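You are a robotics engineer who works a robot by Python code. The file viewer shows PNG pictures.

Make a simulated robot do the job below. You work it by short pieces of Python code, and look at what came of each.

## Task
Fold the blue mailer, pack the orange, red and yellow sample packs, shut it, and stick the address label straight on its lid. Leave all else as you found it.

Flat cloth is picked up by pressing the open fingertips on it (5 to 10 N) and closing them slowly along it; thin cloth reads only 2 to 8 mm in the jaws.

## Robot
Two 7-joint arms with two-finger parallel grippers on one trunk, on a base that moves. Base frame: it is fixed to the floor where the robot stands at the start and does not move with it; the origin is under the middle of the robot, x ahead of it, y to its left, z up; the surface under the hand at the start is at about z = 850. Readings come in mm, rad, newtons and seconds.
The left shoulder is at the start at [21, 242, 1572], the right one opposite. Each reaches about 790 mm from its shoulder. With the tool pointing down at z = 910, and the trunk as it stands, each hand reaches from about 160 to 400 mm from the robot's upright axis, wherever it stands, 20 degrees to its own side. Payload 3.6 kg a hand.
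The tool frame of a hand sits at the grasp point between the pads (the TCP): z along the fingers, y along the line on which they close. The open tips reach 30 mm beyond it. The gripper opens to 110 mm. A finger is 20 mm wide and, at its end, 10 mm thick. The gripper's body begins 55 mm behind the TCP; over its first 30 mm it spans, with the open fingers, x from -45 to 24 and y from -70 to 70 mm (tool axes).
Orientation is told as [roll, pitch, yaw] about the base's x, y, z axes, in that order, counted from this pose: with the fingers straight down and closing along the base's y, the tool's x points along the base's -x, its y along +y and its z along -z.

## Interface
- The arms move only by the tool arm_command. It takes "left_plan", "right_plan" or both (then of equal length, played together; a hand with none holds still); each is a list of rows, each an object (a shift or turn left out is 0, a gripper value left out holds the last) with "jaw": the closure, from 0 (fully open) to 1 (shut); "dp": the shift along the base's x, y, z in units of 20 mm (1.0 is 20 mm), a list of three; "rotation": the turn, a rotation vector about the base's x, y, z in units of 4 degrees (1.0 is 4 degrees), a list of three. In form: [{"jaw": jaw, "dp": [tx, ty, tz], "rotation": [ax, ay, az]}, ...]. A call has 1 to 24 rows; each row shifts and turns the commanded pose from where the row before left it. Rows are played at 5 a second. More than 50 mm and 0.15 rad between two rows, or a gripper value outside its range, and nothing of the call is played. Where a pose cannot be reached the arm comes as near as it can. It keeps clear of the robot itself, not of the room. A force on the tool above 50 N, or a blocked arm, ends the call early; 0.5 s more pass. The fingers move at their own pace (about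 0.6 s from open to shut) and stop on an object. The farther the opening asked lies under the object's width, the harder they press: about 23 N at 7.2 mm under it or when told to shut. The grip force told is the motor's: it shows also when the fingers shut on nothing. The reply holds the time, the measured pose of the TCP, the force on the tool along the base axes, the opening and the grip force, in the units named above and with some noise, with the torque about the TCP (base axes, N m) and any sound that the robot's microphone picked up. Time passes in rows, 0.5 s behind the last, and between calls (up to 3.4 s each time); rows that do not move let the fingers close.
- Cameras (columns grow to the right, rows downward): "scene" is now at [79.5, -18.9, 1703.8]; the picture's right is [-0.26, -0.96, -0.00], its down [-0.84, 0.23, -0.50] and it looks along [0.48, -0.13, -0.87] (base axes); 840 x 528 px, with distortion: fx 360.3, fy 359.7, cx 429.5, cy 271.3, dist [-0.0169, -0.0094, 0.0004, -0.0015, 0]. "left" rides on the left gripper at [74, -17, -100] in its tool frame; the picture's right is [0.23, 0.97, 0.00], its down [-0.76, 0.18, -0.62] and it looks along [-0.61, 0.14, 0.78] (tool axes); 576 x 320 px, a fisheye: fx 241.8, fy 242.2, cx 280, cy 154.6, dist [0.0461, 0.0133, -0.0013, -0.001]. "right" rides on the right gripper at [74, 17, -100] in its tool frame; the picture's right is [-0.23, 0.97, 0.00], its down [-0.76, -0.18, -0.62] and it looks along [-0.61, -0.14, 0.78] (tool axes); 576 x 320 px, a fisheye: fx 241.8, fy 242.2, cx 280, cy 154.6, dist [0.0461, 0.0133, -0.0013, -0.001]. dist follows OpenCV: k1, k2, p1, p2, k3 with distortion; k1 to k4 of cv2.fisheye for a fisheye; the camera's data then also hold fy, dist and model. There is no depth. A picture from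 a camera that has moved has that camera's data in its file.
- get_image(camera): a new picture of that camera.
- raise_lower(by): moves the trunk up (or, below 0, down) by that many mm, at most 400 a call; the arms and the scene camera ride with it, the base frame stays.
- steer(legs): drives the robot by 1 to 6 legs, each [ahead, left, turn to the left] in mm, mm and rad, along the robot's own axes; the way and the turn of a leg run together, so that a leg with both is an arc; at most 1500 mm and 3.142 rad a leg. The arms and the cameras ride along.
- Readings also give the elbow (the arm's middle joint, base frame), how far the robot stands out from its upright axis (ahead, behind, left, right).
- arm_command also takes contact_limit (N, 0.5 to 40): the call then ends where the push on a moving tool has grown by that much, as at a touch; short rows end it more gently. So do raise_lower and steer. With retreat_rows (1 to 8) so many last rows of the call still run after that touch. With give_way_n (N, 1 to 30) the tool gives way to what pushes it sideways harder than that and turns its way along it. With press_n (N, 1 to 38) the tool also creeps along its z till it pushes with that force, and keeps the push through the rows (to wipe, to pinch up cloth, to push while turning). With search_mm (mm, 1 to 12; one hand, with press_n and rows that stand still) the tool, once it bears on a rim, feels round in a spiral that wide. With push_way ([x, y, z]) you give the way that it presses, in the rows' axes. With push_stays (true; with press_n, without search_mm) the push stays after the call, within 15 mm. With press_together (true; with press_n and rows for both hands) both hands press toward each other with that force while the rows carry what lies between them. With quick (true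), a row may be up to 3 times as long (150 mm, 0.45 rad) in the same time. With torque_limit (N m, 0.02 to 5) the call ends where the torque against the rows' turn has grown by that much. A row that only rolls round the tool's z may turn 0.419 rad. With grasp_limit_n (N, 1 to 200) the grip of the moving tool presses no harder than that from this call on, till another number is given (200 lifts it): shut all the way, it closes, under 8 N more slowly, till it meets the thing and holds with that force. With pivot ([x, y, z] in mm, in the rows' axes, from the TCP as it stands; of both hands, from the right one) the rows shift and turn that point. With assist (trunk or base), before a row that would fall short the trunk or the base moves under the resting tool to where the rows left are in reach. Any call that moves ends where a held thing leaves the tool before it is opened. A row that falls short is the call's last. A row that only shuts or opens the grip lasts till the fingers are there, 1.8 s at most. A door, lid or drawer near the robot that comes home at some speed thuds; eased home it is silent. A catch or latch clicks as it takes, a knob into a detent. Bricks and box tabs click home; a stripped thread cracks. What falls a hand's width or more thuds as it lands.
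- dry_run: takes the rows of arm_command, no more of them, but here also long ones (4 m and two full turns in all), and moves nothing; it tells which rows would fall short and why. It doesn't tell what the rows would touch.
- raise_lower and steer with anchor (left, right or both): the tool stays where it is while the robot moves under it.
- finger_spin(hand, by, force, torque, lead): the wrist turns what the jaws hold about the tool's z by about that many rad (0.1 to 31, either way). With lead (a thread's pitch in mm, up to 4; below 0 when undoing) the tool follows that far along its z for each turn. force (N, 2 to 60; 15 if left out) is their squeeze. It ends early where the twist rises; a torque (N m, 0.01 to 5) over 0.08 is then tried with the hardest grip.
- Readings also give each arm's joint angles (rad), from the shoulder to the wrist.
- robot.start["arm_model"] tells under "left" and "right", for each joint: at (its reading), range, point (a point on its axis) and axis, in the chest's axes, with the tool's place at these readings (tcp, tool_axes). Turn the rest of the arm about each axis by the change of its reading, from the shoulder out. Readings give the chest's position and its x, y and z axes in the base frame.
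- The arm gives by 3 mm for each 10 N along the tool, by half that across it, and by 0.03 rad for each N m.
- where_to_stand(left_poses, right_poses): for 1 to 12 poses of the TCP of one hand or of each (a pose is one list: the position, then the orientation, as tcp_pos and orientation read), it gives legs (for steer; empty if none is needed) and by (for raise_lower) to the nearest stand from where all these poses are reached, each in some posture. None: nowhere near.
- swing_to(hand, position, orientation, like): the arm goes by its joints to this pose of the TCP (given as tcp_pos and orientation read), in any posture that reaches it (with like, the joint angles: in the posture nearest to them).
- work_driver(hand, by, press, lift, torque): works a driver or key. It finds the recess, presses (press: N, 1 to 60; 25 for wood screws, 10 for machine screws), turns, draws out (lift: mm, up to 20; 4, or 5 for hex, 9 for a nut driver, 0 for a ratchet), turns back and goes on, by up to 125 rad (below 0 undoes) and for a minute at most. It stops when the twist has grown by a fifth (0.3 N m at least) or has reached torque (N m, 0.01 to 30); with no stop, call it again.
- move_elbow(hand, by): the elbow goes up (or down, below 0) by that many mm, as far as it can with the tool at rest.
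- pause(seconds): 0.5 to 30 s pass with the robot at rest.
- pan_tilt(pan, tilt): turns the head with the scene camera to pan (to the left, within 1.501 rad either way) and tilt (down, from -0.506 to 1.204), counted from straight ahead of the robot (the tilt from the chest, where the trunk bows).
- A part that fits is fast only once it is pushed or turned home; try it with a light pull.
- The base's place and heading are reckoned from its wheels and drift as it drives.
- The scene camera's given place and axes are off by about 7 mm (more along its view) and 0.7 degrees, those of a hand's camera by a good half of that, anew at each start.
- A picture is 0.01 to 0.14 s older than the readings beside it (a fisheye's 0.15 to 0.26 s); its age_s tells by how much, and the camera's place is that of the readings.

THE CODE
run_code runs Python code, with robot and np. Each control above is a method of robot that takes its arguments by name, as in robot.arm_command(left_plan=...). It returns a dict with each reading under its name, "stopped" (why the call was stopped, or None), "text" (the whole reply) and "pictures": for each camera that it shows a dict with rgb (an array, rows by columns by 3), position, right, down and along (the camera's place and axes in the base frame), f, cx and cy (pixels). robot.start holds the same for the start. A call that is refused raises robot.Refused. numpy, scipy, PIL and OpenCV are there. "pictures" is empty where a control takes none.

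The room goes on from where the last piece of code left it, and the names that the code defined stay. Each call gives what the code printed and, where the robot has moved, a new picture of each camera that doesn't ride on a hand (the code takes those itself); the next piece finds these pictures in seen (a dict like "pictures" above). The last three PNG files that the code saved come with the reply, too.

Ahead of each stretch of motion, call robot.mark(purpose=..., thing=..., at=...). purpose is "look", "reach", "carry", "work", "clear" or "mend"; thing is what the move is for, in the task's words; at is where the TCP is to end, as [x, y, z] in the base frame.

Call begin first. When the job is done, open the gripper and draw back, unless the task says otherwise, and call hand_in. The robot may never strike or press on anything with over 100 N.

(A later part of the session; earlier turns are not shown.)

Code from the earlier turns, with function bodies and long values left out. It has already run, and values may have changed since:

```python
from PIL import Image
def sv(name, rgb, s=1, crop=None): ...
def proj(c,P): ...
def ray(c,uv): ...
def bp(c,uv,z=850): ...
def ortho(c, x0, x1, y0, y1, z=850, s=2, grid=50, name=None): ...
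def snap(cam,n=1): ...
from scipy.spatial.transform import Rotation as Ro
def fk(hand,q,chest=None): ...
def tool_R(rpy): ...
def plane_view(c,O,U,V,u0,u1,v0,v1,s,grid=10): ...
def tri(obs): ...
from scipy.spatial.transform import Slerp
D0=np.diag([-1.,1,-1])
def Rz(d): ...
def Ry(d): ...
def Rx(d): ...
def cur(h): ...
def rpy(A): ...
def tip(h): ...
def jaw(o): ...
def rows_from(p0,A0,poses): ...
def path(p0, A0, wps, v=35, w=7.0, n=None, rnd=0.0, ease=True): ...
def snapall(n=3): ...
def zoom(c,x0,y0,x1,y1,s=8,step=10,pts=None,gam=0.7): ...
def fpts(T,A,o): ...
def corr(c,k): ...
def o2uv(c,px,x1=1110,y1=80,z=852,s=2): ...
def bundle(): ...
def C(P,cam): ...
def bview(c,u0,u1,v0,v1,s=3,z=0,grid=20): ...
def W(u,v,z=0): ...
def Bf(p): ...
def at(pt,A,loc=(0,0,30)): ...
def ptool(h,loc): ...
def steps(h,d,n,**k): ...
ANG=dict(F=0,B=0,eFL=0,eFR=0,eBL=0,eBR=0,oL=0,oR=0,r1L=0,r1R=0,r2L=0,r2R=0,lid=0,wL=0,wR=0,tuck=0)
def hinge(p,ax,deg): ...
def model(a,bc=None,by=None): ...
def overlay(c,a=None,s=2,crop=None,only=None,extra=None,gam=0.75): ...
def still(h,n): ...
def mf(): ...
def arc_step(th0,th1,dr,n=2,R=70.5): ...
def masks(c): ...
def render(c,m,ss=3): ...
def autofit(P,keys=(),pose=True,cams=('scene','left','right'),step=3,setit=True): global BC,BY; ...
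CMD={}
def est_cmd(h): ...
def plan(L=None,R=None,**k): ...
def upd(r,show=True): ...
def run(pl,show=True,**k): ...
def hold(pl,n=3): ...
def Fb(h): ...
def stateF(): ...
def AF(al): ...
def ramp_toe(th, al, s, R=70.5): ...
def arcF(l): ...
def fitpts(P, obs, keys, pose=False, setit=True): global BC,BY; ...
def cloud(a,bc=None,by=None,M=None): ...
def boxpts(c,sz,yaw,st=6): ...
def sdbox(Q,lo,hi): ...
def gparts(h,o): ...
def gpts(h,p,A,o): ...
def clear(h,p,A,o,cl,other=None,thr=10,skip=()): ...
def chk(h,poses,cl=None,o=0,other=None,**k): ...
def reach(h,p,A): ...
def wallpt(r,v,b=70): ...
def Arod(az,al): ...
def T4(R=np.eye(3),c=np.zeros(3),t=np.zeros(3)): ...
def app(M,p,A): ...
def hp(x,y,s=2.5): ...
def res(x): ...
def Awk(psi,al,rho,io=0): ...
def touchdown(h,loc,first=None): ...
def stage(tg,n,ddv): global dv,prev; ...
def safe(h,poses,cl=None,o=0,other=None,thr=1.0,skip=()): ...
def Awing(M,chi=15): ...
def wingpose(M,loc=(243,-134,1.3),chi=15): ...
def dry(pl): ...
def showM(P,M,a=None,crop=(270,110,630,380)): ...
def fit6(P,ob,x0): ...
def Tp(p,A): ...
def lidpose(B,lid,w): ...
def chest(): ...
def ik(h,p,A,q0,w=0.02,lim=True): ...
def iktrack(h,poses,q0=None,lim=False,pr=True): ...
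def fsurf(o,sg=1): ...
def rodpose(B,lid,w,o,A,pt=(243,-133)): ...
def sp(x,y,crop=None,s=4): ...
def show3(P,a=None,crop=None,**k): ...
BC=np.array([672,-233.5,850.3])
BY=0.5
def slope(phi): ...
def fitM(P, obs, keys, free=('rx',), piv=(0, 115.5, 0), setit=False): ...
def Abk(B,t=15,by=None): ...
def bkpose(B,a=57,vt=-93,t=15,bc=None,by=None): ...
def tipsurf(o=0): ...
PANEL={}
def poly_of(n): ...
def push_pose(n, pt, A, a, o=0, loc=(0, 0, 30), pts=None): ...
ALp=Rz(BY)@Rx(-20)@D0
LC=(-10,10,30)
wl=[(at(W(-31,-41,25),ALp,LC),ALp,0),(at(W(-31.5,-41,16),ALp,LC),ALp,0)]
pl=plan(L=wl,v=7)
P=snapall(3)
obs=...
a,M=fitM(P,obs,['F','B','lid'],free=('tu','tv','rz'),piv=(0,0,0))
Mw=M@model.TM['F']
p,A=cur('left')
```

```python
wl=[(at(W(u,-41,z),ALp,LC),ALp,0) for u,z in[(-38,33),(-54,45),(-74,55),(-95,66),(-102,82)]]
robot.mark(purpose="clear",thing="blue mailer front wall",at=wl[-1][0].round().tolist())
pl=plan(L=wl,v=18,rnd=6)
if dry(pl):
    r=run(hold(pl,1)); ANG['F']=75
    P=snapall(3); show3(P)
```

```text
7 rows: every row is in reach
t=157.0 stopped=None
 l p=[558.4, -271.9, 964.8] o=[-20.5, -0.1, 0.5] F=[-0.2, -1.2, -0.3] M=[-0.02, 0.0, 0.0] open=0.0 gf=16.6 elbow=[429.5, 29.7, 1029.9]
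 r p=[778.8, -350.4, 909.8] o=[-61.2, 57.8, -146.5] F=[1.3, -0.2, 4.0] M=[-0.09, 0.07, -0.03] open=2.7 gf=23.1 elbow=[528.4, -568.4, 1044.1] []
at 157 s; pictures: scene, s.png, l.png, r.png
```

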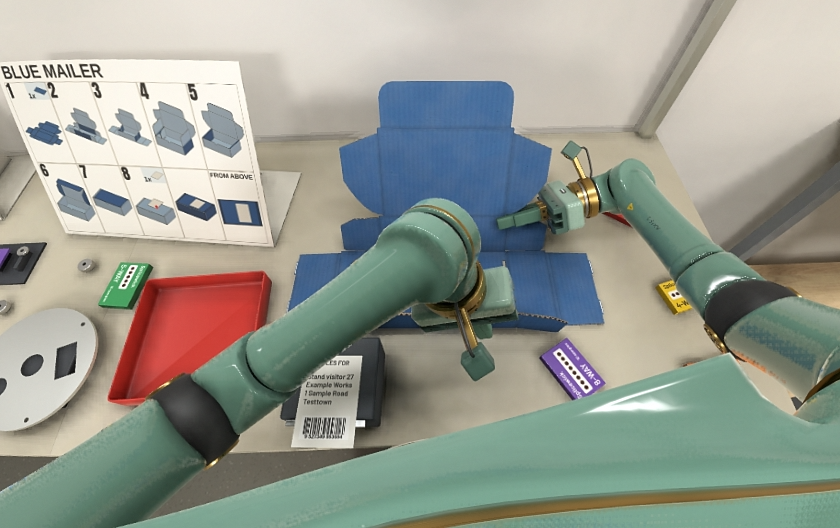

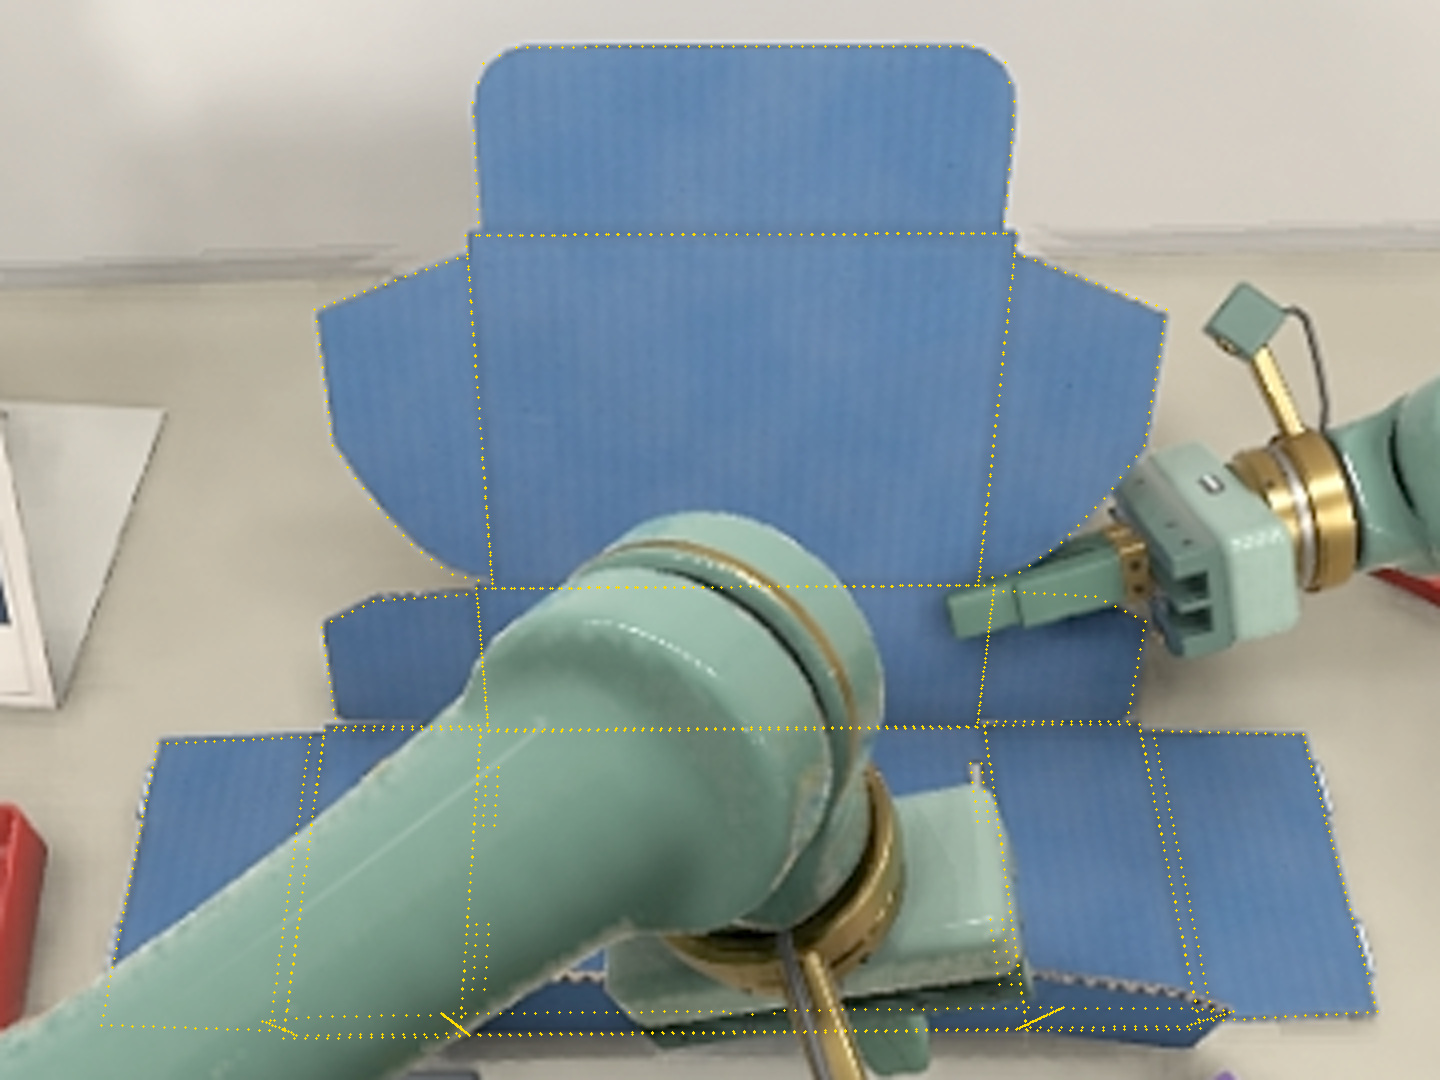

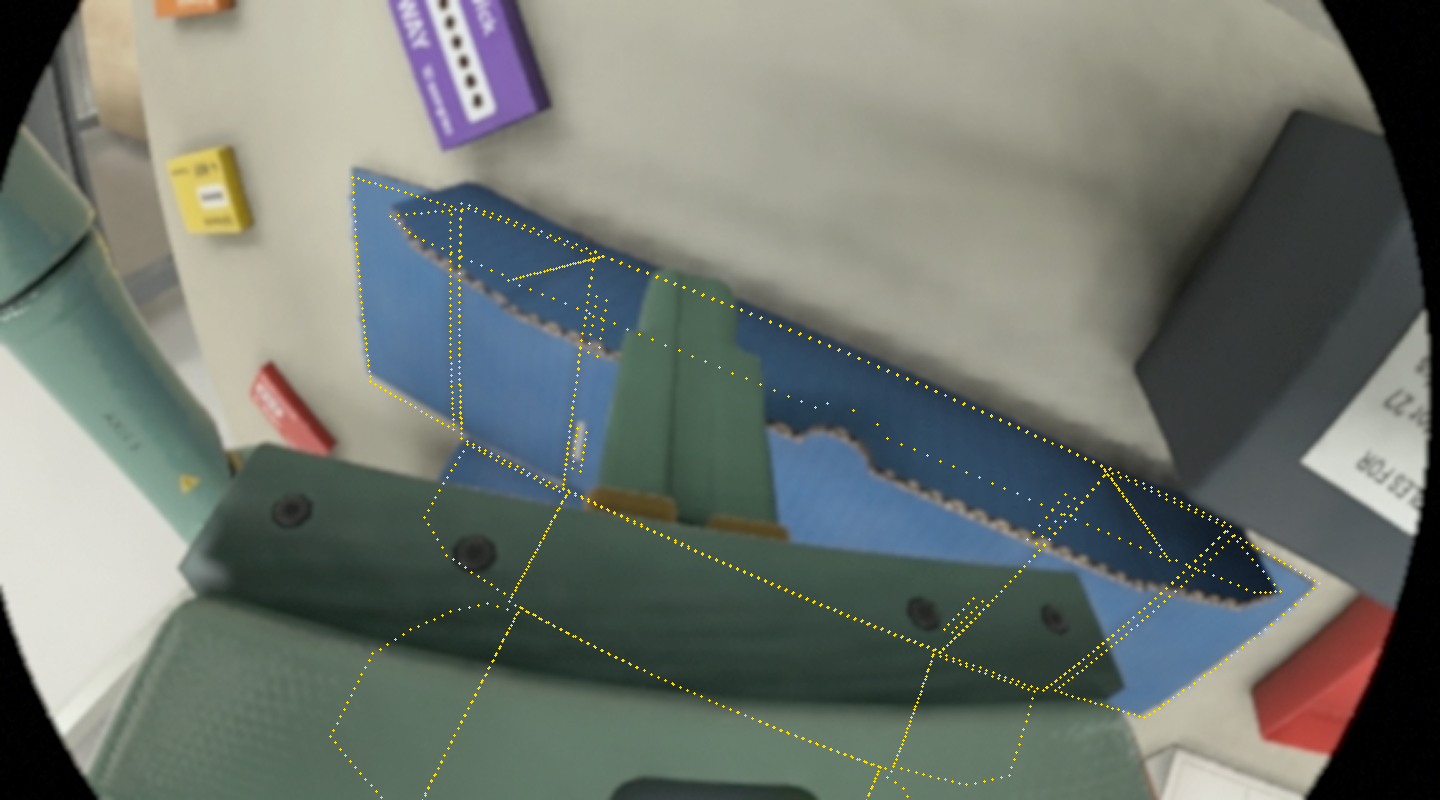

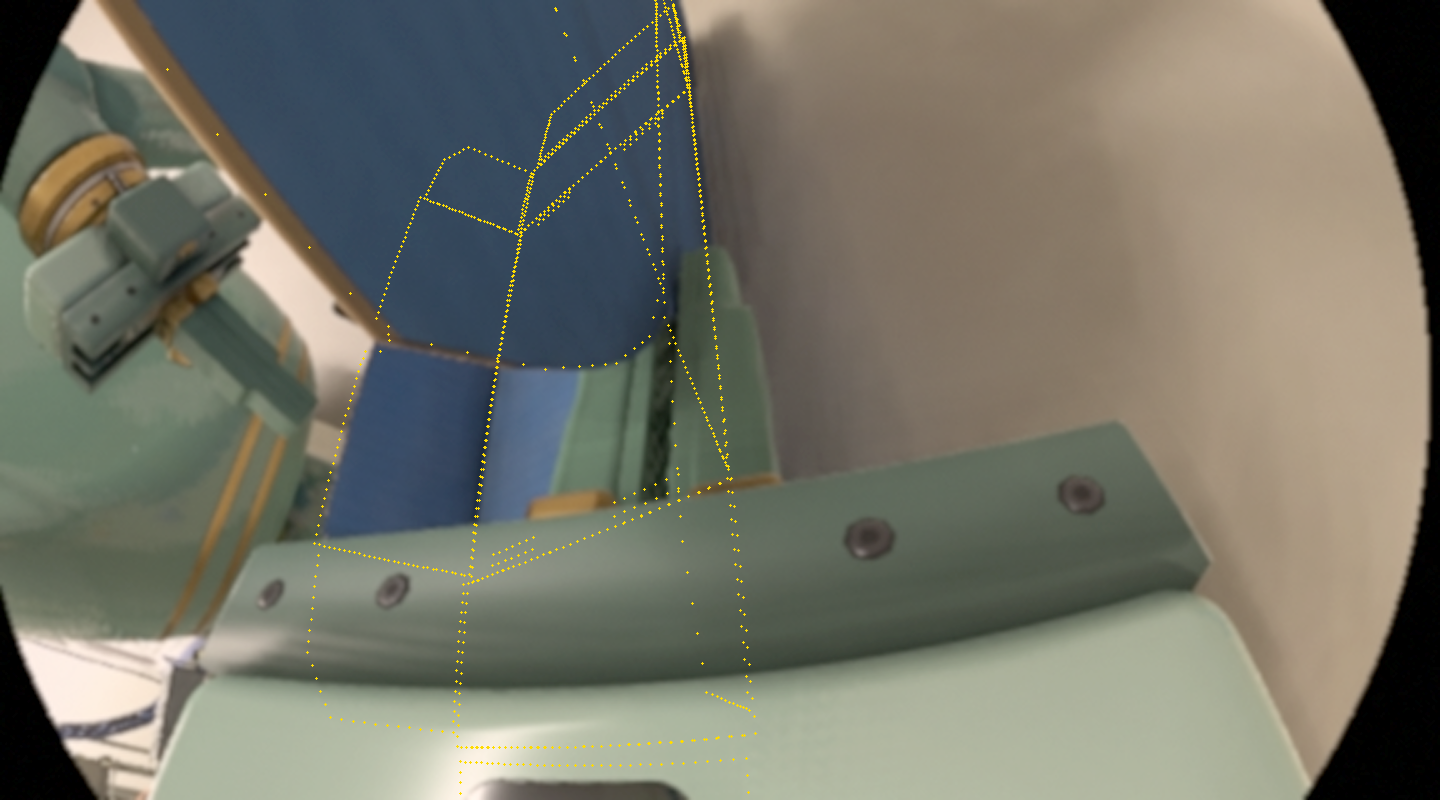

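```python
obs=[('left',hp(392,210),'eFR',(-127,-181)),('left',hp(468,183),'eFR',(-77,-181)),('left',hp(1280,595),'eFL',(-127,181)),('left',hp(1240,605),'eFL',(-139,157)),
('left',hp(800,435),'F',(-144.5,-11)),('left',hp(872,470),'F',(-144.5,11)),('left',hp(1000,525),'F',(-144.5,11),(-144.5,112)),('left',hp(580,342),'F',(-144.5,-11),(-144.5,-112)),
('left',hp(352,169),'iR',(-68,-262)),('left',hp(369,380),'iR',(68,-262)),('left',hp(1143,716),'iL',(68,262)),('left',hp(1317,583),'iL',(-68,262)),
('scene',sp(161,738),'iL',(68,262)),('scene',sp(1306,733),'iR',(68,-262)),('scene',sp(1376,1012),'iR',(-68,-262)),('scene',sp(1234,1016),'eFR',(-127,-181)),('scene',sp(1192,1047),'eFR',(-77,-181)),('scene',sp(580,976),'F',(-144.5,11),(-144.5,112)),('scene',sp(1040,974),'F',(-144.5,-11),(-144.5,-112)),('right',hp(327,535),'F',(-144.5,-11),(-144.5,-112))]
ANG.update(F=86,eFL=-8,eFR=-10)
fitpts(P,obs,['F','eFL','eFR'],pose=True); show3(P)
```

```text
fit [ 669.9 -231.8  850.3] 0.15 {'F': 84.8, 'eFL': -6.5, 'eFR': -8.1} [-0.8  0.1  1.2  1.  -1.3 -0.3  1.  -0.3  0.   1.6 -1.  -0.5  0.1  0.7
  0.3  1.8  0.4 -0.7 -0.6  0.2 -0.3  0.1 -0.2  1.  -0.3  1.2  0.4  0.8
  0.   0.2 -0.4  1.2  1.2 -1.1 -3.6]
at 157 s; pictures: s.png, l.png, r.png
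```

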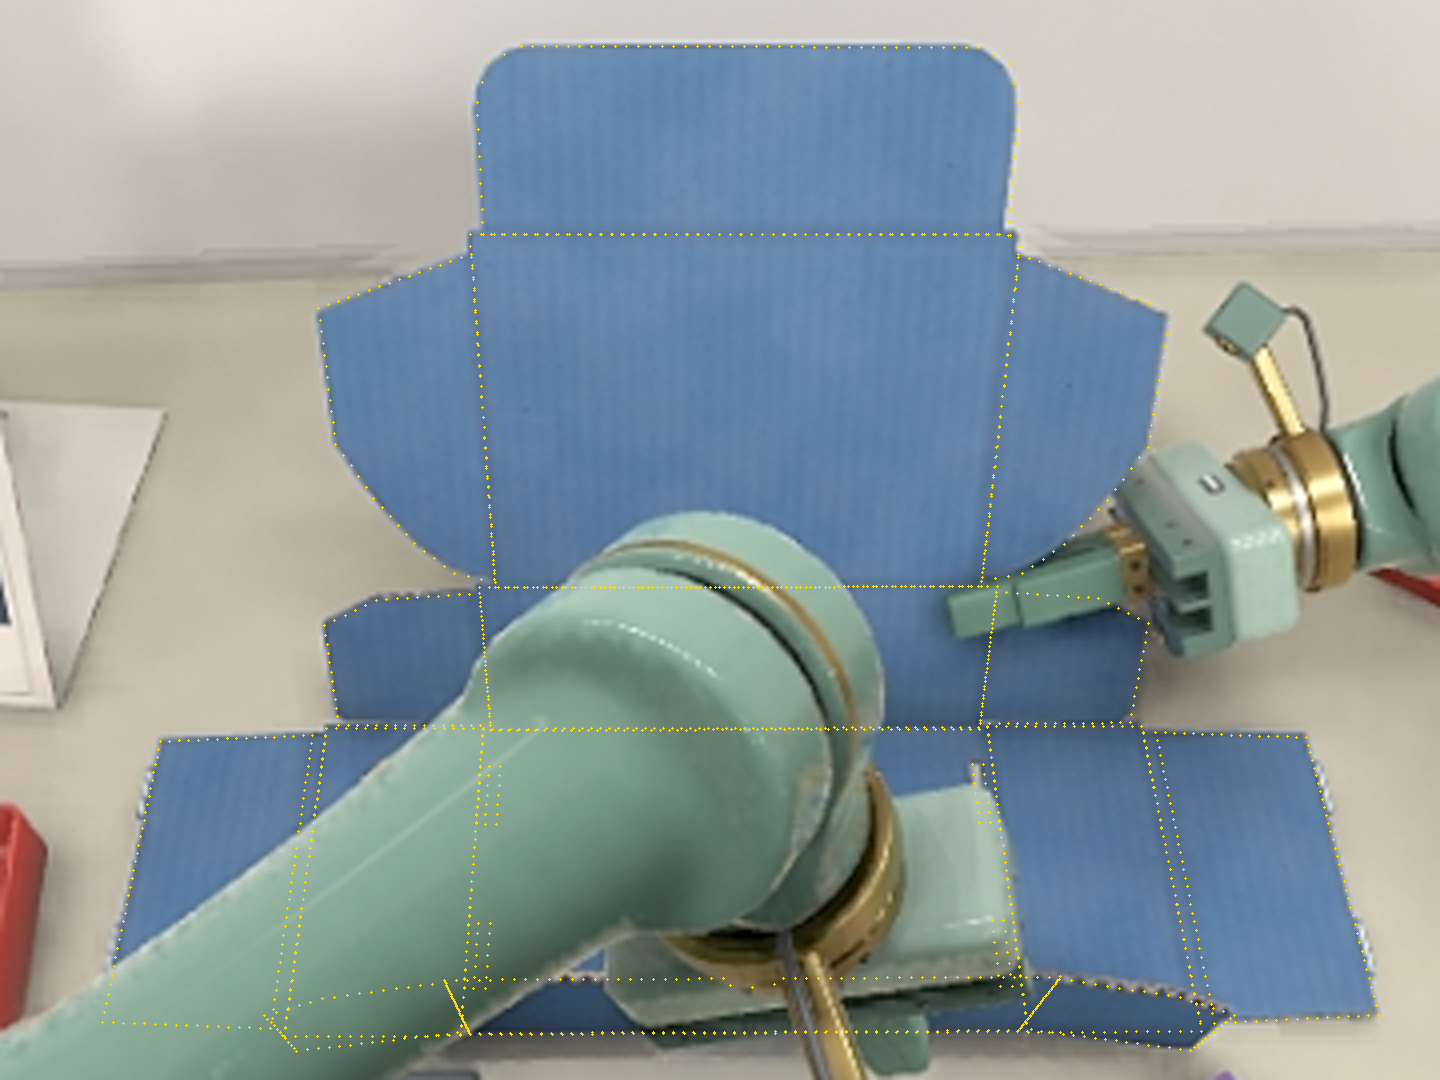

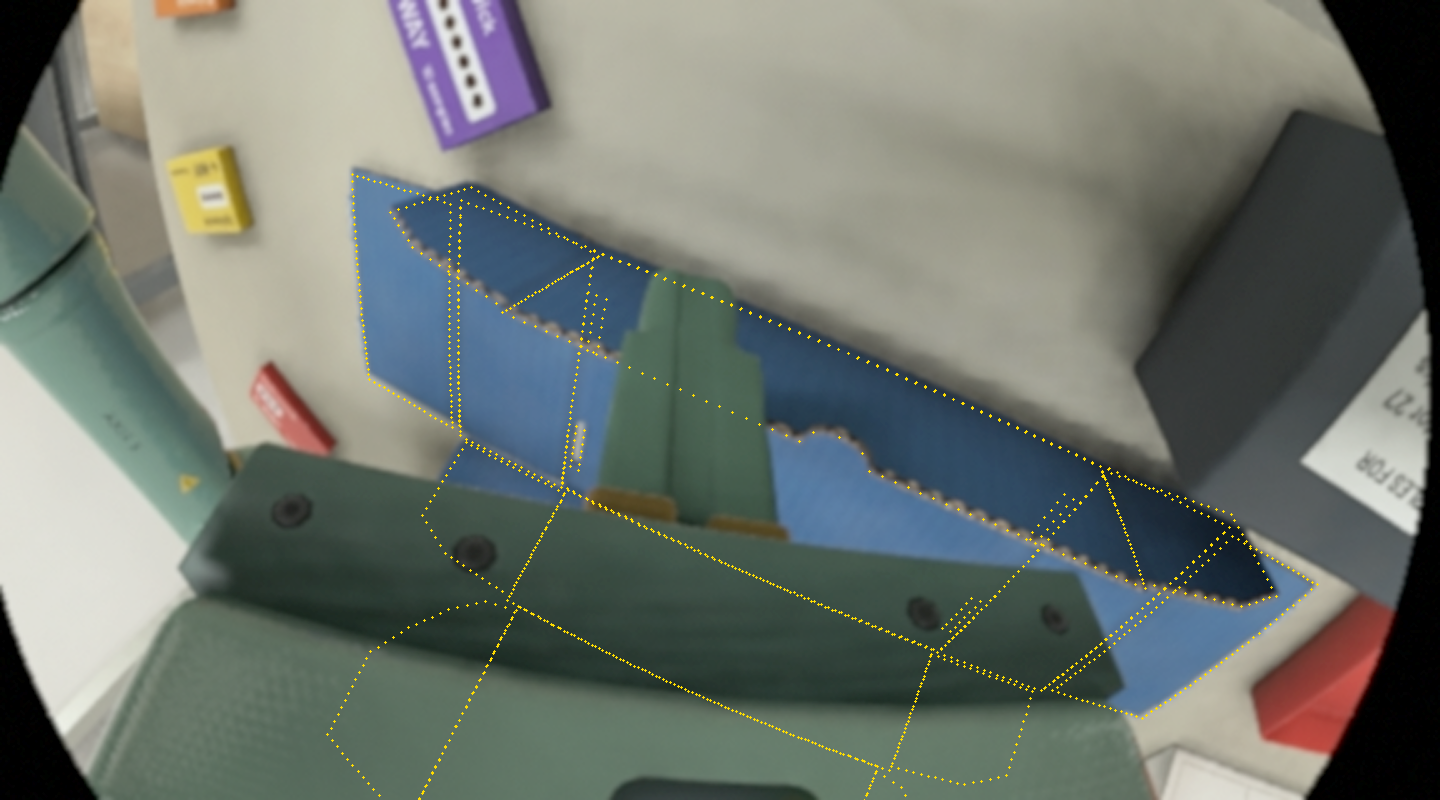

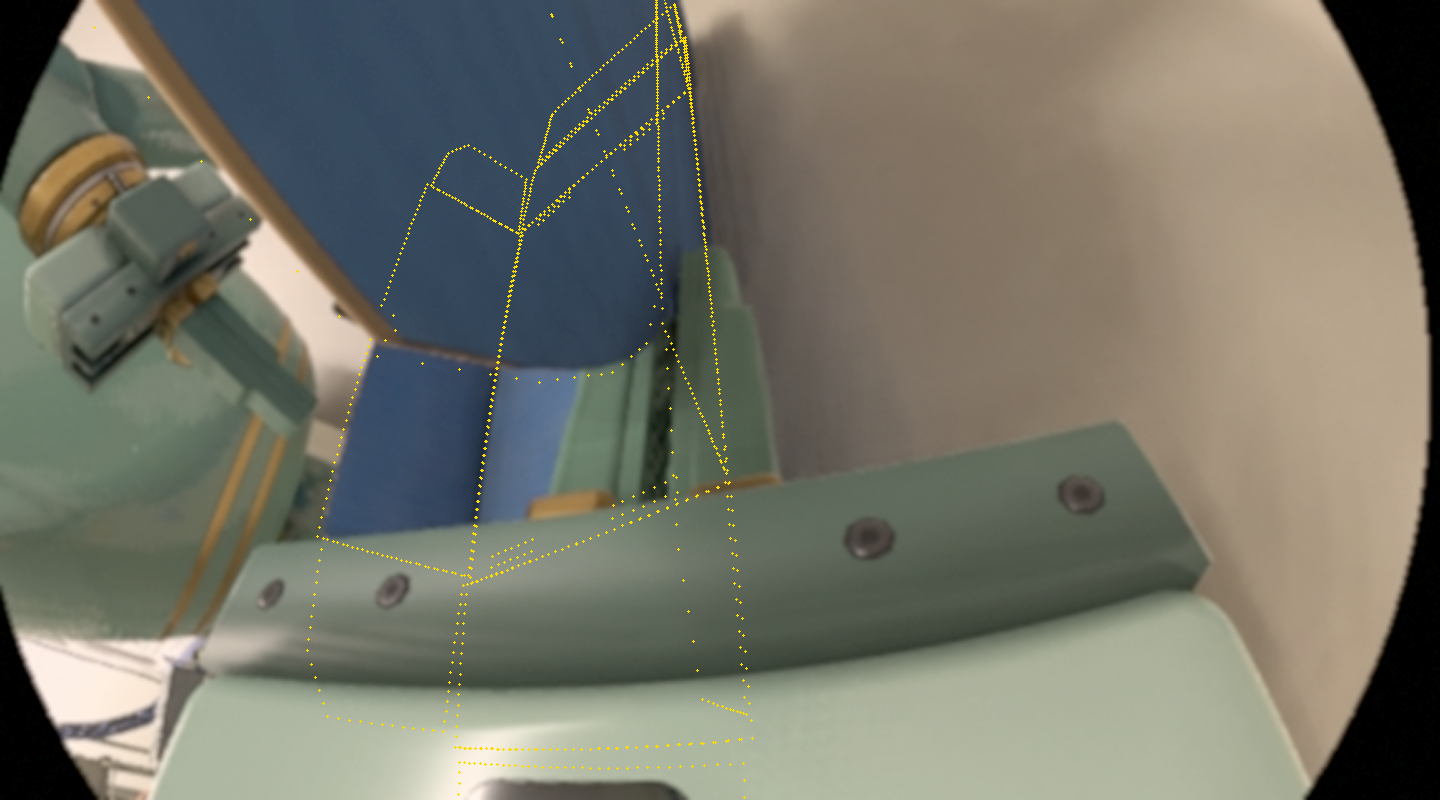

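```python
def T4_(p,A):
    T=np.eye(4); T[:3,:3]=A; T[:3,3]=p; return T
ANG.update(B=62,lid=-0.5); model(ANG)
pR,AR_=cur('right'); GB=np.linalg.inv(model.TM['B'])@T4_(pR+[0,0,0.3],AR_)
def holdpose(B,bc=None,by=None,tilt=0.0,piv=-115.5,dz=0.0):
    aa=dict(ANG); aa['B']=B; model(aa,bc,by); M=tiltM(tilt,piv,bc,by); T=M@model.TM['B']@GB
    return T[:3,3]+[0,0,dz],T[:3,:3],None
def tiltM(tilt,piv=-115.5,bc=None,by=None):
    bc=BC if bc is None else bc; by=BY if by is None else by
    R=Rz(by)@Rx(tilt)@Rz(-by); c=bc+Rz(by)@[0,piv,0]; M=np.eye(4); M[:3,:3]=R; M[:3,3]=c-R@c; return M
def inpoly(n,Q):
    Pq=PANEL[n].astype(float); x,y=Q[:,0],Q[:,1]; ins=np.zeros(len(Q),bool)
    for (x1,y1),(x2,y2) in zip(Pq,np.roll(Pq,-1,0)):
        if y1!=y2: ins^=((y1>y)!=(y2>y))&(x<(x2-x1)*(y-y1)/(y2-y1)+x1)
    return ins
def roll_path(n,pt,seq,loc=(0,0,30),sub=4,S=None,slide=None,verbose=True):
    # seq: list of (angle dict, A); finger touches the outer face of panel n and rolls without slip
    S=tipsurf(0) if S is None else S; out=[]
    def TMn(a): aa=dict(ANG); aa.update(a); model(aa); return model.TM[n].copy(),aa
    def settle(p,A,M):
        Q=(S@A.T+p-M[:3,3])@M[:3,:3]; z=np.where(inpoly(n,Q),Q[:,2],-1e9); i=z.argmax()
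        near=z>z[i]-0.15; c=S[near].mean(0); p=p-M[:3,2]*z[i]; q=(A@c+p-M[:3,3])@M[:3,:3]; return p,c,q
    M,aa=TMn(seq[0][0]); A=seq[0][1]; p,c,q=settle(at((M@[pt[0],pt[1],0,1])[:3],A,loc),A,M); out.append((p,A,0,aa,q,c))
    for j,((a0,A0),(a1,A1)) in enumerate(zip(seq[:-1],seq[1:])):
        sl=Slerp([0,1],Ro.from_matrix([A0,A1]))
        for k in range(1,sub+1):
            f=k/sub; M,aa=TMn({x:a0[x]+(a1[x]-a0[x])*f for x in a0}); A=sl([f])[0].as_matrix()
            if slide is not None: q=q+np.array(slide[j],float)/sub
            p,c,q=settle(M[:3,:3]@q+M[:3,3]-A@c,A,M)
        out.append((p,A,0,aa,q,c))
    if verbose:
        for o in out: print({k:round(float(o[3][k])) for k in seq[0][0]},'tip',Bf(o[0]+o[1]@[0,0,30]).round(),'q',o[4][:2].round(),'c',o[5].round())
    return out
BC_old,BY_old=BC.copy(),BY
BC_new,BY_new=np.array([678,-310,850.3]),0.0
fs=np.linspace(0,1,7)[1:]
wr=[holdpose(62+24*f,BC_old+(BC_new-BC_old)*f,BY_old+(BY_new-BY_old)*f) for f in fs]
BC,BY=BC_new,BY_new; ANG.update(B=86,lid=0)
ALp=Rx(-20)@D0
ef=roll_path('eFL',(-74-30,112+42),[(dict(eFL=e),ALp) for e in[-6,15,35,55,75,95,115,133,148]])
chk('left',[o[:3] for o in ef],[cloud(o[3]) for o in ef],thr=6,skip=[(a,'eFL') for a in('f+','f-','t+','t-')])
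st=ef[0][0]+[-7,0,0]
print(st)
BC,BY=BC_old,BY_old; ANG.update(B=62)
```

```text
{'eFL': -6} tip [-98. 152.  30.] q [-128.  177.] c [-10.  14.  -1.]
{'eFL': 15} tip [-82. 152.  31.] q [-138.  148.] c [-10. -16.  -1.]
{'eFL': 35} tip [-71. 147.  32.] q [-106.  142.] c [-10. -10.  30.]
{'eFL': 55} tip [-63. 140.  33.] q [-106.  142.] c [-10. -10.  30.]
{'eFL': 75} tip [-58. 131.  33.] q [-106.  142.] c [-10. -10.  30.]
{'eFL': 95} tip [-57. 122.  34.] q [-108.  123.] c [ 10. -10.  30.]
{'eFL': 115} tip [-57. 119.  34.] q [-108.  123.] c [ 10. -10.  30.]
{'eFL': 133} tip [-58. 116.  33.] q [-108.  123.] c [ 10. -10.  30.]
{'eFL': 148} tip [-60. 113.  33.] q [-108.  123.] c [ 10. -10.  30.]
[ 573.41480428 -147.70778252  908.35083547]
at 157 s; pictures: none, as the robot has not moved
```

```python
BC,BY=BC_new,BY_new; ANG.update(B=86,lid=0)
def Aear(tilt,yaw,az=0): return Rz(az)@Rx(-tilt)@Rz(yaw)@D0
seq=[(dict(eFL=e),Aear(20,y)) for e,y in[(-6,18),(15,8),(35,-4),(55,-16),(75,-28),(95,-40),(115,-52),(133,-62),(150,-72)]]
ef=roll_path('eFL',(-74-30,112+60),seq)
chk('left',[o[:3] for o in ef],[cloud(o[3]) for o in ef],thr=8,skip=[(a,'eFL') for a in('f+','f-','t+','t-')])
ANG['eFL']=85
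for az,tl,y0,y1 in[(15,50,0,0),(15,45,-20,20),(10,50,-30,0)]:
    print(az,tl,y0,y1)
    es=[0,20,40,60,80,100,118,135,150]
    seq=[(dict(eBL=e),Aear(tl,y0+(y1-y0)*e/150,az)) for e in es]
    eb=roll_path('eBL',(74+28,112+52),seq)
    chk('left',[o[:3] for o in eb],[cloud(o[3]) for o in eb],thr=8,skip=[(a,'eBL') for a in('f+','f-','t+','t-')]); print([round(reach('left',*o[:2])) for o in eb])
ANG['eFL']=-6.5
BC,BY=BC_old,BY_old; ANG.update(B=62)
```

```text
{'eFL': -6} tip [-100.  170.   30.] q [-131.  174.] c [-10. -10.   3.]
{'eFL': 15} tip [-77. 171.  31.] q [-117.  168.] c [-10. -10.  18.]
{'eFL': 35} tip [-58. 166.  32.] q [-105.  164.] c [-10. -10.  30.]
{'eFL': 55} tip [-42. 155.  32.] q [-105.  164.] c [-10. -10.  30.]
{'eFL': 75} tip [-31. 140.  33.] q [-105.  164.] c [-10. -10.  30.]
{'eFL': 95} tip [-26. 123.  33.] q [-105.  164.] c [-10. -10.  30.]
{'eFL': 115} tip [-27. 105.  32.] q [-105.  164.] c [-10. -10.  30.]
{'eFL': 133} tip [-33.  91.  32.] q [-105.  164.] c [-10. -10.  30.]
{'eFL': 150} tip [-43.  80.  31.] q [-105.  164.] c [-10. -10.  30.]
15 50 0 0
{'eBL': 0} tip [ 94. 164.  29.] q [125. 180.] c [10. -7.  0.]
{'eBL': 20} tip [ 72. 161.  30.] q [111. 156.] c [ 10. -10.  27.]
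{'eBL': 40} tip [ 59. 154.  31.] q [109. 154.] c [ 10. -10.  30.]
{'eBL': 60} tip [ 49. 143.  32.] q [109. 154.] c [ 10. -10.  30.]
{'eBL': 80} tip [ 43. 130.  32.] q [109. 154.] c [ 10. -10.  30.]
{'eBL': 100} tip [ 43. 115.  32.] q [109. 154.] c [ 10. -10.  30.]
{'eBL': 118} tip [ 45. 107.  32.] q [110. 134.] c [-10. -10.  30.]
{'eBL': 135} tip [ 48. 101.  32.] q [110. 134.] c [-10. -10.  30.]
{'eBL': 150} tip [53. 97. 31.] q [110. 134.] c [-10. -10.  30.]
  left 7 ['sidebox/wL 8']
  left 8 ['sidebox/wL 4']
[546, 526, 514, 506, 502, 503, 506, 510, 514]
15 45 -20 20
{'eBL': 0} tip [ 98. 164.  28.] q [130. 173.] c [ 10. -16.   0.]
{'eBL': 20} tip [ 75. 162.  29.] q [130. 173.] c [ 10. -16.   0.]
{'eBL': 40} tip [ 60. 155.  29.] q [105. 155.] c [ 10. -10.  30.]
{'eBL': 60} tip [ 49. 144.  29.] q [105. 155.] c [ 10. -10.  30.]
{'eBL': 80} tip [ 42. 131.  29.] q [105. 155.] c [ 10. -10.  30.]
{'eBL': 100} tip [ 40. 116.  28.] q [105. 155.] c [ 10. -10.  30.]
{'eBL': 118} tip [ 42. 105.  28.] q [104. 135.] c [-10. -10.  30.]
{'eBL': 135} tip [45. 99. 28.] q [104. 135.] c [-10. -10.  30.]
{'eBL': 150} tip [49. 94. 28.] q [104. 135.] c [-10. -10.  30.]
  left 7 ['body/wL 5']
  left 8 ['body/wL -1']
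[546, 526, 513, 504, 499, 500, 504, 507, 512]
10 50 -30 0
{'eBL': 0} tip [ 99. 164.  28.] q [127. 178.] c [ 10. -16.   0.]
{'eBL': 20} tip [ 76. 161.  29.] q [127. 178.] c [ 10. -16.   0.]
{'eBL': 40} tip [ 60. 154.  29.] q [104. 158.] c [ 10. -10.  30.]
{'eBL': 60} tip [ 49. 143.  29.] q [104. 158.] c [ 10. -10.  30.]
{'eBL': 80} tip [ 42. 129.  29.] q [104. 158.] c [ 10. -10.  30.]
{'eBL': 100} tip [ 41. 115.  29.] q [108. 138.] c [-10. -10.  30.]
{'eBL': 118} tip [ 42. 107.  29.] q [108. 138.] c [-10. -10.  30.]
{'eBL': 135} tip [ 46. 100.  29.] q [108. 138.] c [-10. -10.  30.]
{'eBL': 150} tip [51. 95. 29.] q [108. 138.] c [-10. -10.  30.]
  left 7 ['sidebox/wL 3']
  left 8 ['sidebox/wL 0']
[563, 542, 529, 519, 515, 515, 517, 521, 526]
at 157 s; pictures: none, as the robot has not moved
```

```python
BC,BY=BC_new,BY_new; ANG.update(B=86,lid=0,eFL=85)
es=[0,20,40,60,80,100,118,135,150]
for az1,t1,y0,y1 in[(30,40,0,35),(30,40,0,-35),(45,40,0,25),(45,35,0,45),(60,35,0,10),(60,30,0,30),(45,30,0,30)]:
    seq=[(dict(eBL=e),Aear(50+(t1-50)*e/150,y0+(y1-y0)*e/150,15+(az1-15)*e/150)) for e in es]
    eb=roll_path('eBL',(74+28,112+56),seq,verbose=False); print(az1,t1,y0,y1,[round(o[4][1]-112) for o in eb])
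    chk('left',[o[:3] for o in eb],[cloud(o[3]) for o in eb],thr=10,skip=[(a,'eBL') for a in('f+','f-','t+','t-')])
ANG['eFL']=-6.5
BC,BY=BC_old,BY_old; ANG.update(B=62)
```

```text
30 40 0 35 [67, 60, 47, 47, 47, 47, 47, 47, 29]
  left 7 ['body/wL 7']
  left 8 ['body/wL 1']
30 40 0 -35 [67, 57, 47, 47, 47, 29, 28, 28, 28]
45 40 0 25 [67, 67, 47, 47, 47, 47, 47, 47, 47]
  left 6 ['t+/eFL 9']
  left 7 ['body/eFL 9']
  left 8 ['body/eFL -3']
45 35 0 45 [67, 67, 47, 46, 46, 46, 46, 46, 46]
  left 6 ['t+/eFL 5']
  left 7 ['body/eFL 5']
  left 8 ['body/eFL 0']
60 35 0 10 [67, 67, 47, 47, 47, 47, 47, 47, 47]
  left 6 ['t+/eFL 4']
  left 7 ['body/eFL 2']
  left 8 ['body/eFL -3']
60 30 0 30 [67, 68, 47, 47, 47, 47, 47, 47, 47]
  left 5 ['t+/eFL 10']
  left 6 ['t+/eFL 5', 'body/eFL 9']
  left 7 ['body/eFL 4']
  left 8 ['body/eFL 2']
45 30 0 30 [67, 67, 47, 47, 47, 47, 47, 47, 47]
  left 6 ['t+/eFL 9']
  left 8 ['body/lid 10', 'body/eFL 8', 'body/wL 4']
at 157 s; pictures: none, as the robot has not moved
```

```python
st=ef[0][0]+[-7,0,0]; Ast=ef[0][1]
wl=[(at([572,-170,850+86],Ast),Ast,0),(at([571,-141,850+70],Ast),Ast,0),(st,Ast,0)]
N=11
psr=path(*CMD['right'],wr,n=8); psr+= [psr[-1]]*(N-8)
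psl=path(*CMD['left'],wl,n=N,rnd=12)
fr=[min(1,np.linalg.norm(p[0]-CMD['right'][0])/np.linalg.norm(psr[-1][0]-CMD['right'][0])) for p in psr]
cls=[cloud(dict(ANG,B=62+24*f),BC_old+(BC_new-BC_old)*f,BY_old+(BY_new-BY_old)*f) for f in fr]
s1=safe('left',psl,cls,thr=3); s2=safe('right',psr,[{}]*N,o=3,thr=5)
pl={'left_plan':rows_from(*CMD['left'],psl),'right_plan':rows_from(*CMD['right'],psr)}
if s1 and s2 and dry(pl):
    robot.mark(purpose="work",thing="blue mailer back wall",at=psr[-1][0].round().tolist())
    r=run(hold(pl,1)); BC,BY=BC_new.copy(),BY_new; ANG.update(B=86,lid=0)
    P=snapall(3); CR=[290,70,650,340]; show3(P)
```

```text
11 rows: every row is in reach
t=159.7 stopped=None
 l p=[571.4, -129.0, 909.3] o=[-19.2, 6.4, 16.8] F=[2.7, -0.1, 2.6] M=[0.04, 0.04, -0.07] open=0.0 gf=16.3 elbow=[368.7, 130.3, 1011.1]
 r p=[759.8, -429.0, 918.6] o=[-13.8, 72.4, -103.0] F=[-1.1, 0.3, 1.1] M=[-0.11, 0.12, -0.02] open=2.7 gf=23.2 elbow=[482.0, -606.4, 1041.9] []
at 160 s; pictures: scene, s.png, l.png, r.png
```

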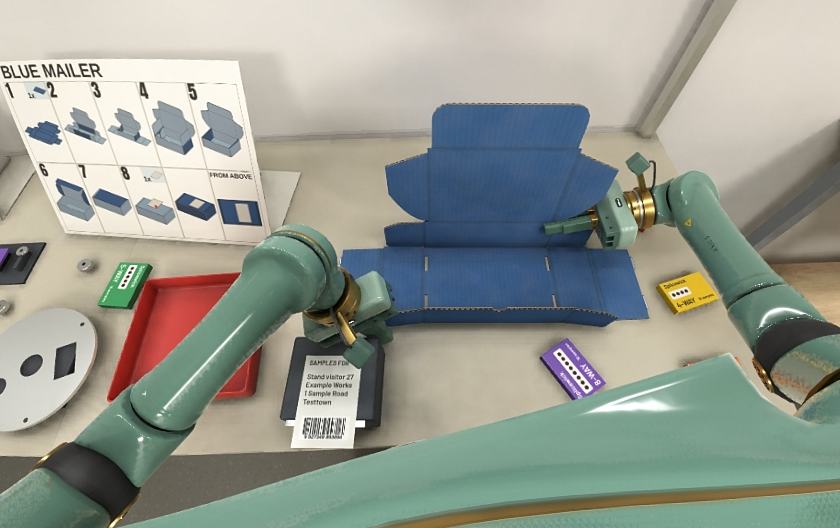

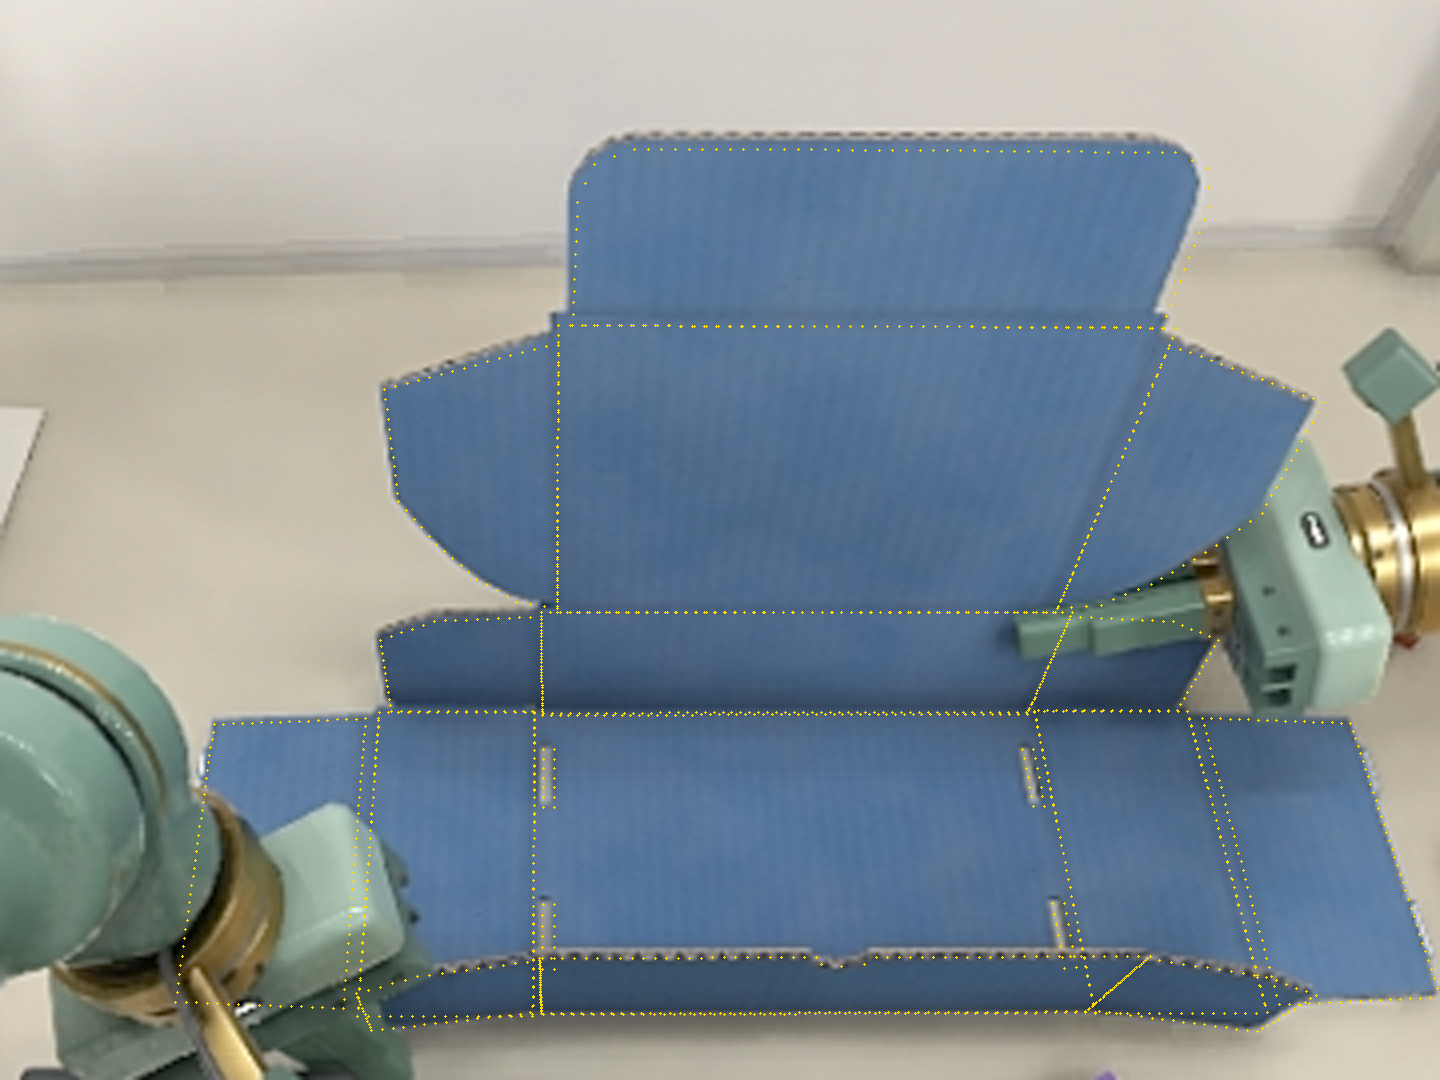

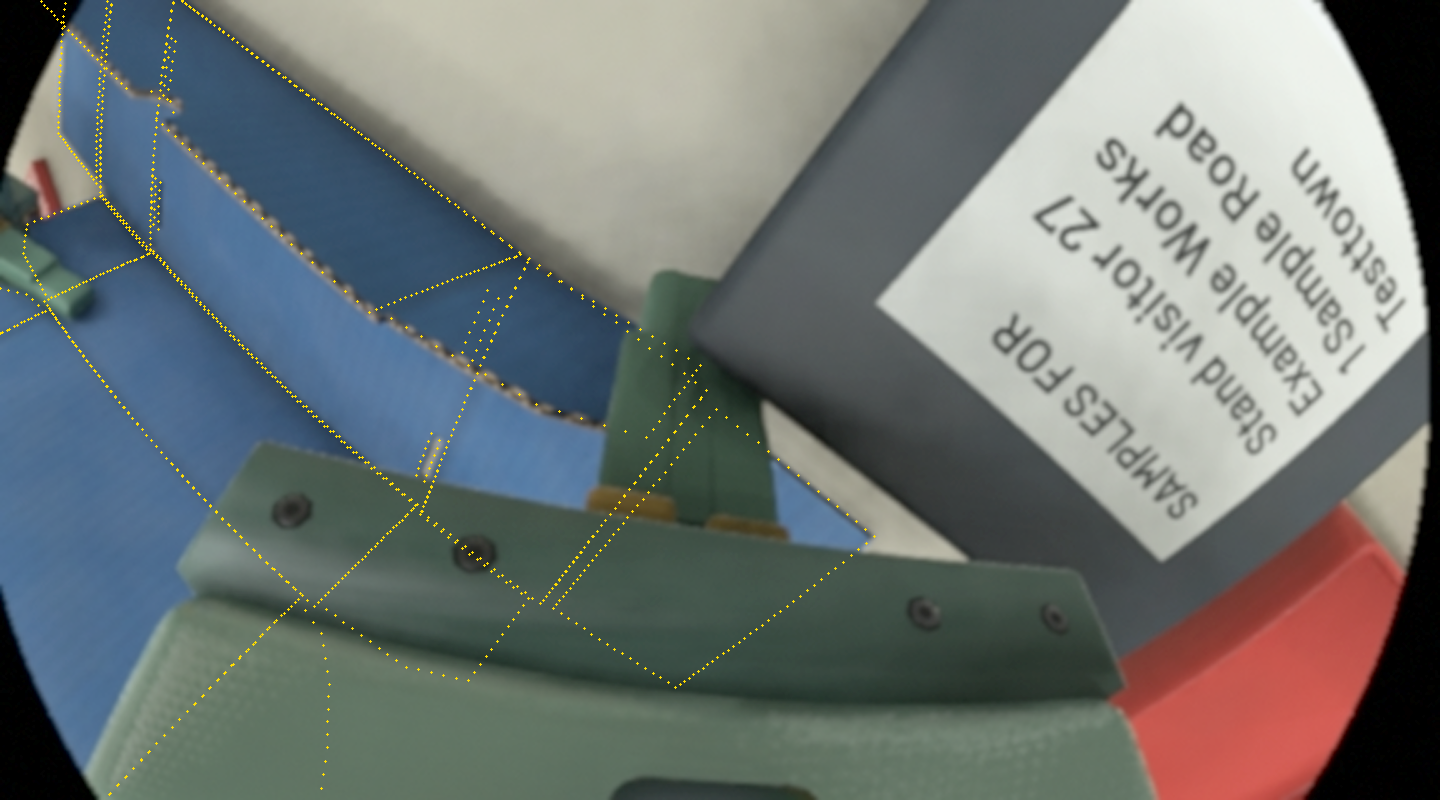

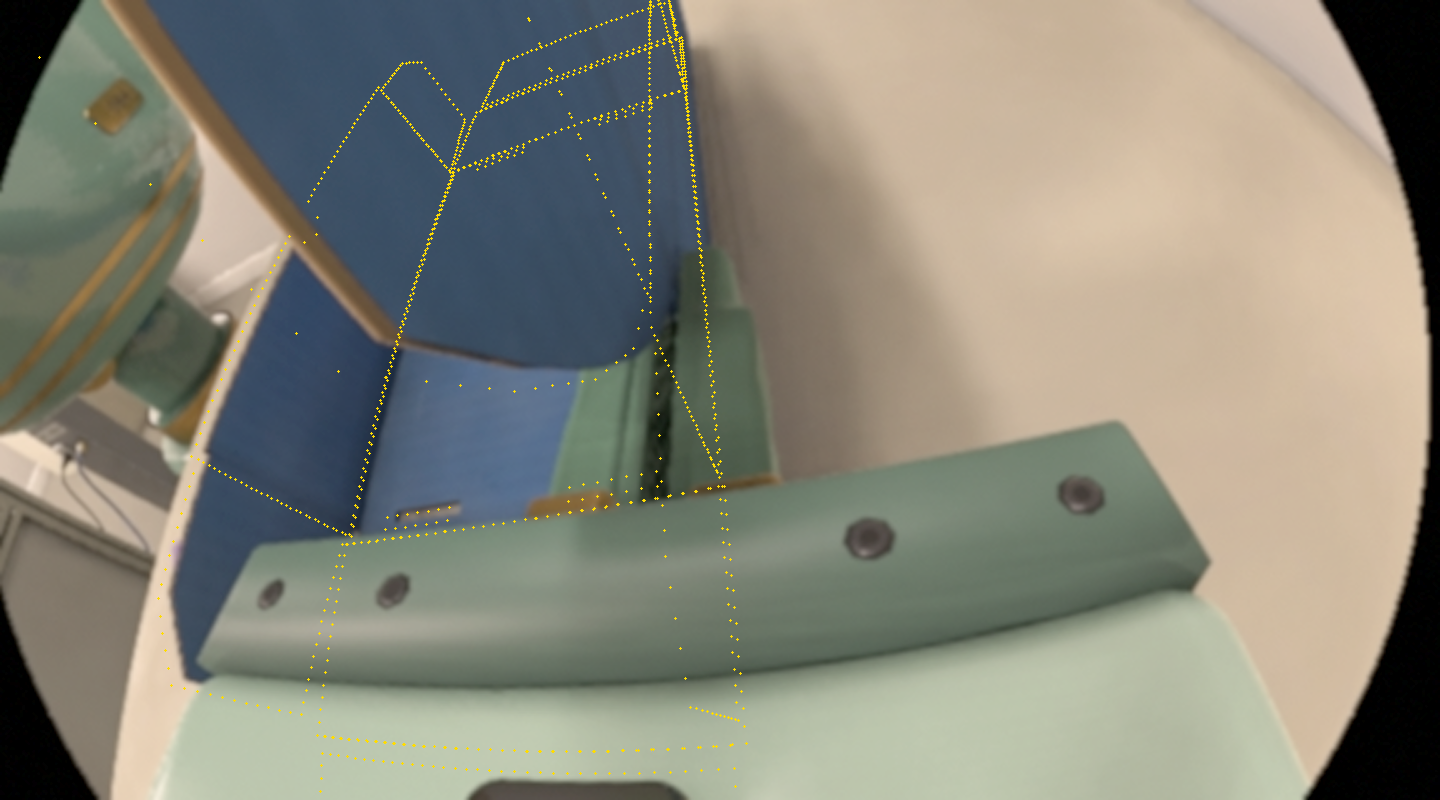

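```python
robot.mark(purpose="work",thing="blue mailer left front ear",at=ef[-1][0].round().tolist())
pl=plan(L=[o[:3] for o in ef],v=18,w=7.5)
if dry(pl):
    r=run(hold(pl,3)); ANG['eFL']=148
    P=snapall(3); show3(P)
```

```text
15 rows: every row is in reach
t=163.4 stopped=None
 l p=[635.9, -221.9, 910.3] o=[-6.8, -18.7, -70.6] F=[0.15, 0.93, 0.23] M=[0.01, -0.02, 0.0] open=0.0 gf=16.6 elbow=[444.6, 55.7, 1039.3]
 r p=[759.6, -429.1, 918.6] o=[-13.7, 72.3, -102.7] F=[-0.03, -0.94, 0.39] M=[-0.13, 0.06, 0.11] open=2.7 gf=22.9 elbow=[482.4, -607.2, 1044.3] []
at 163 s; pictures: scene, s.png, l.png, r.png
```

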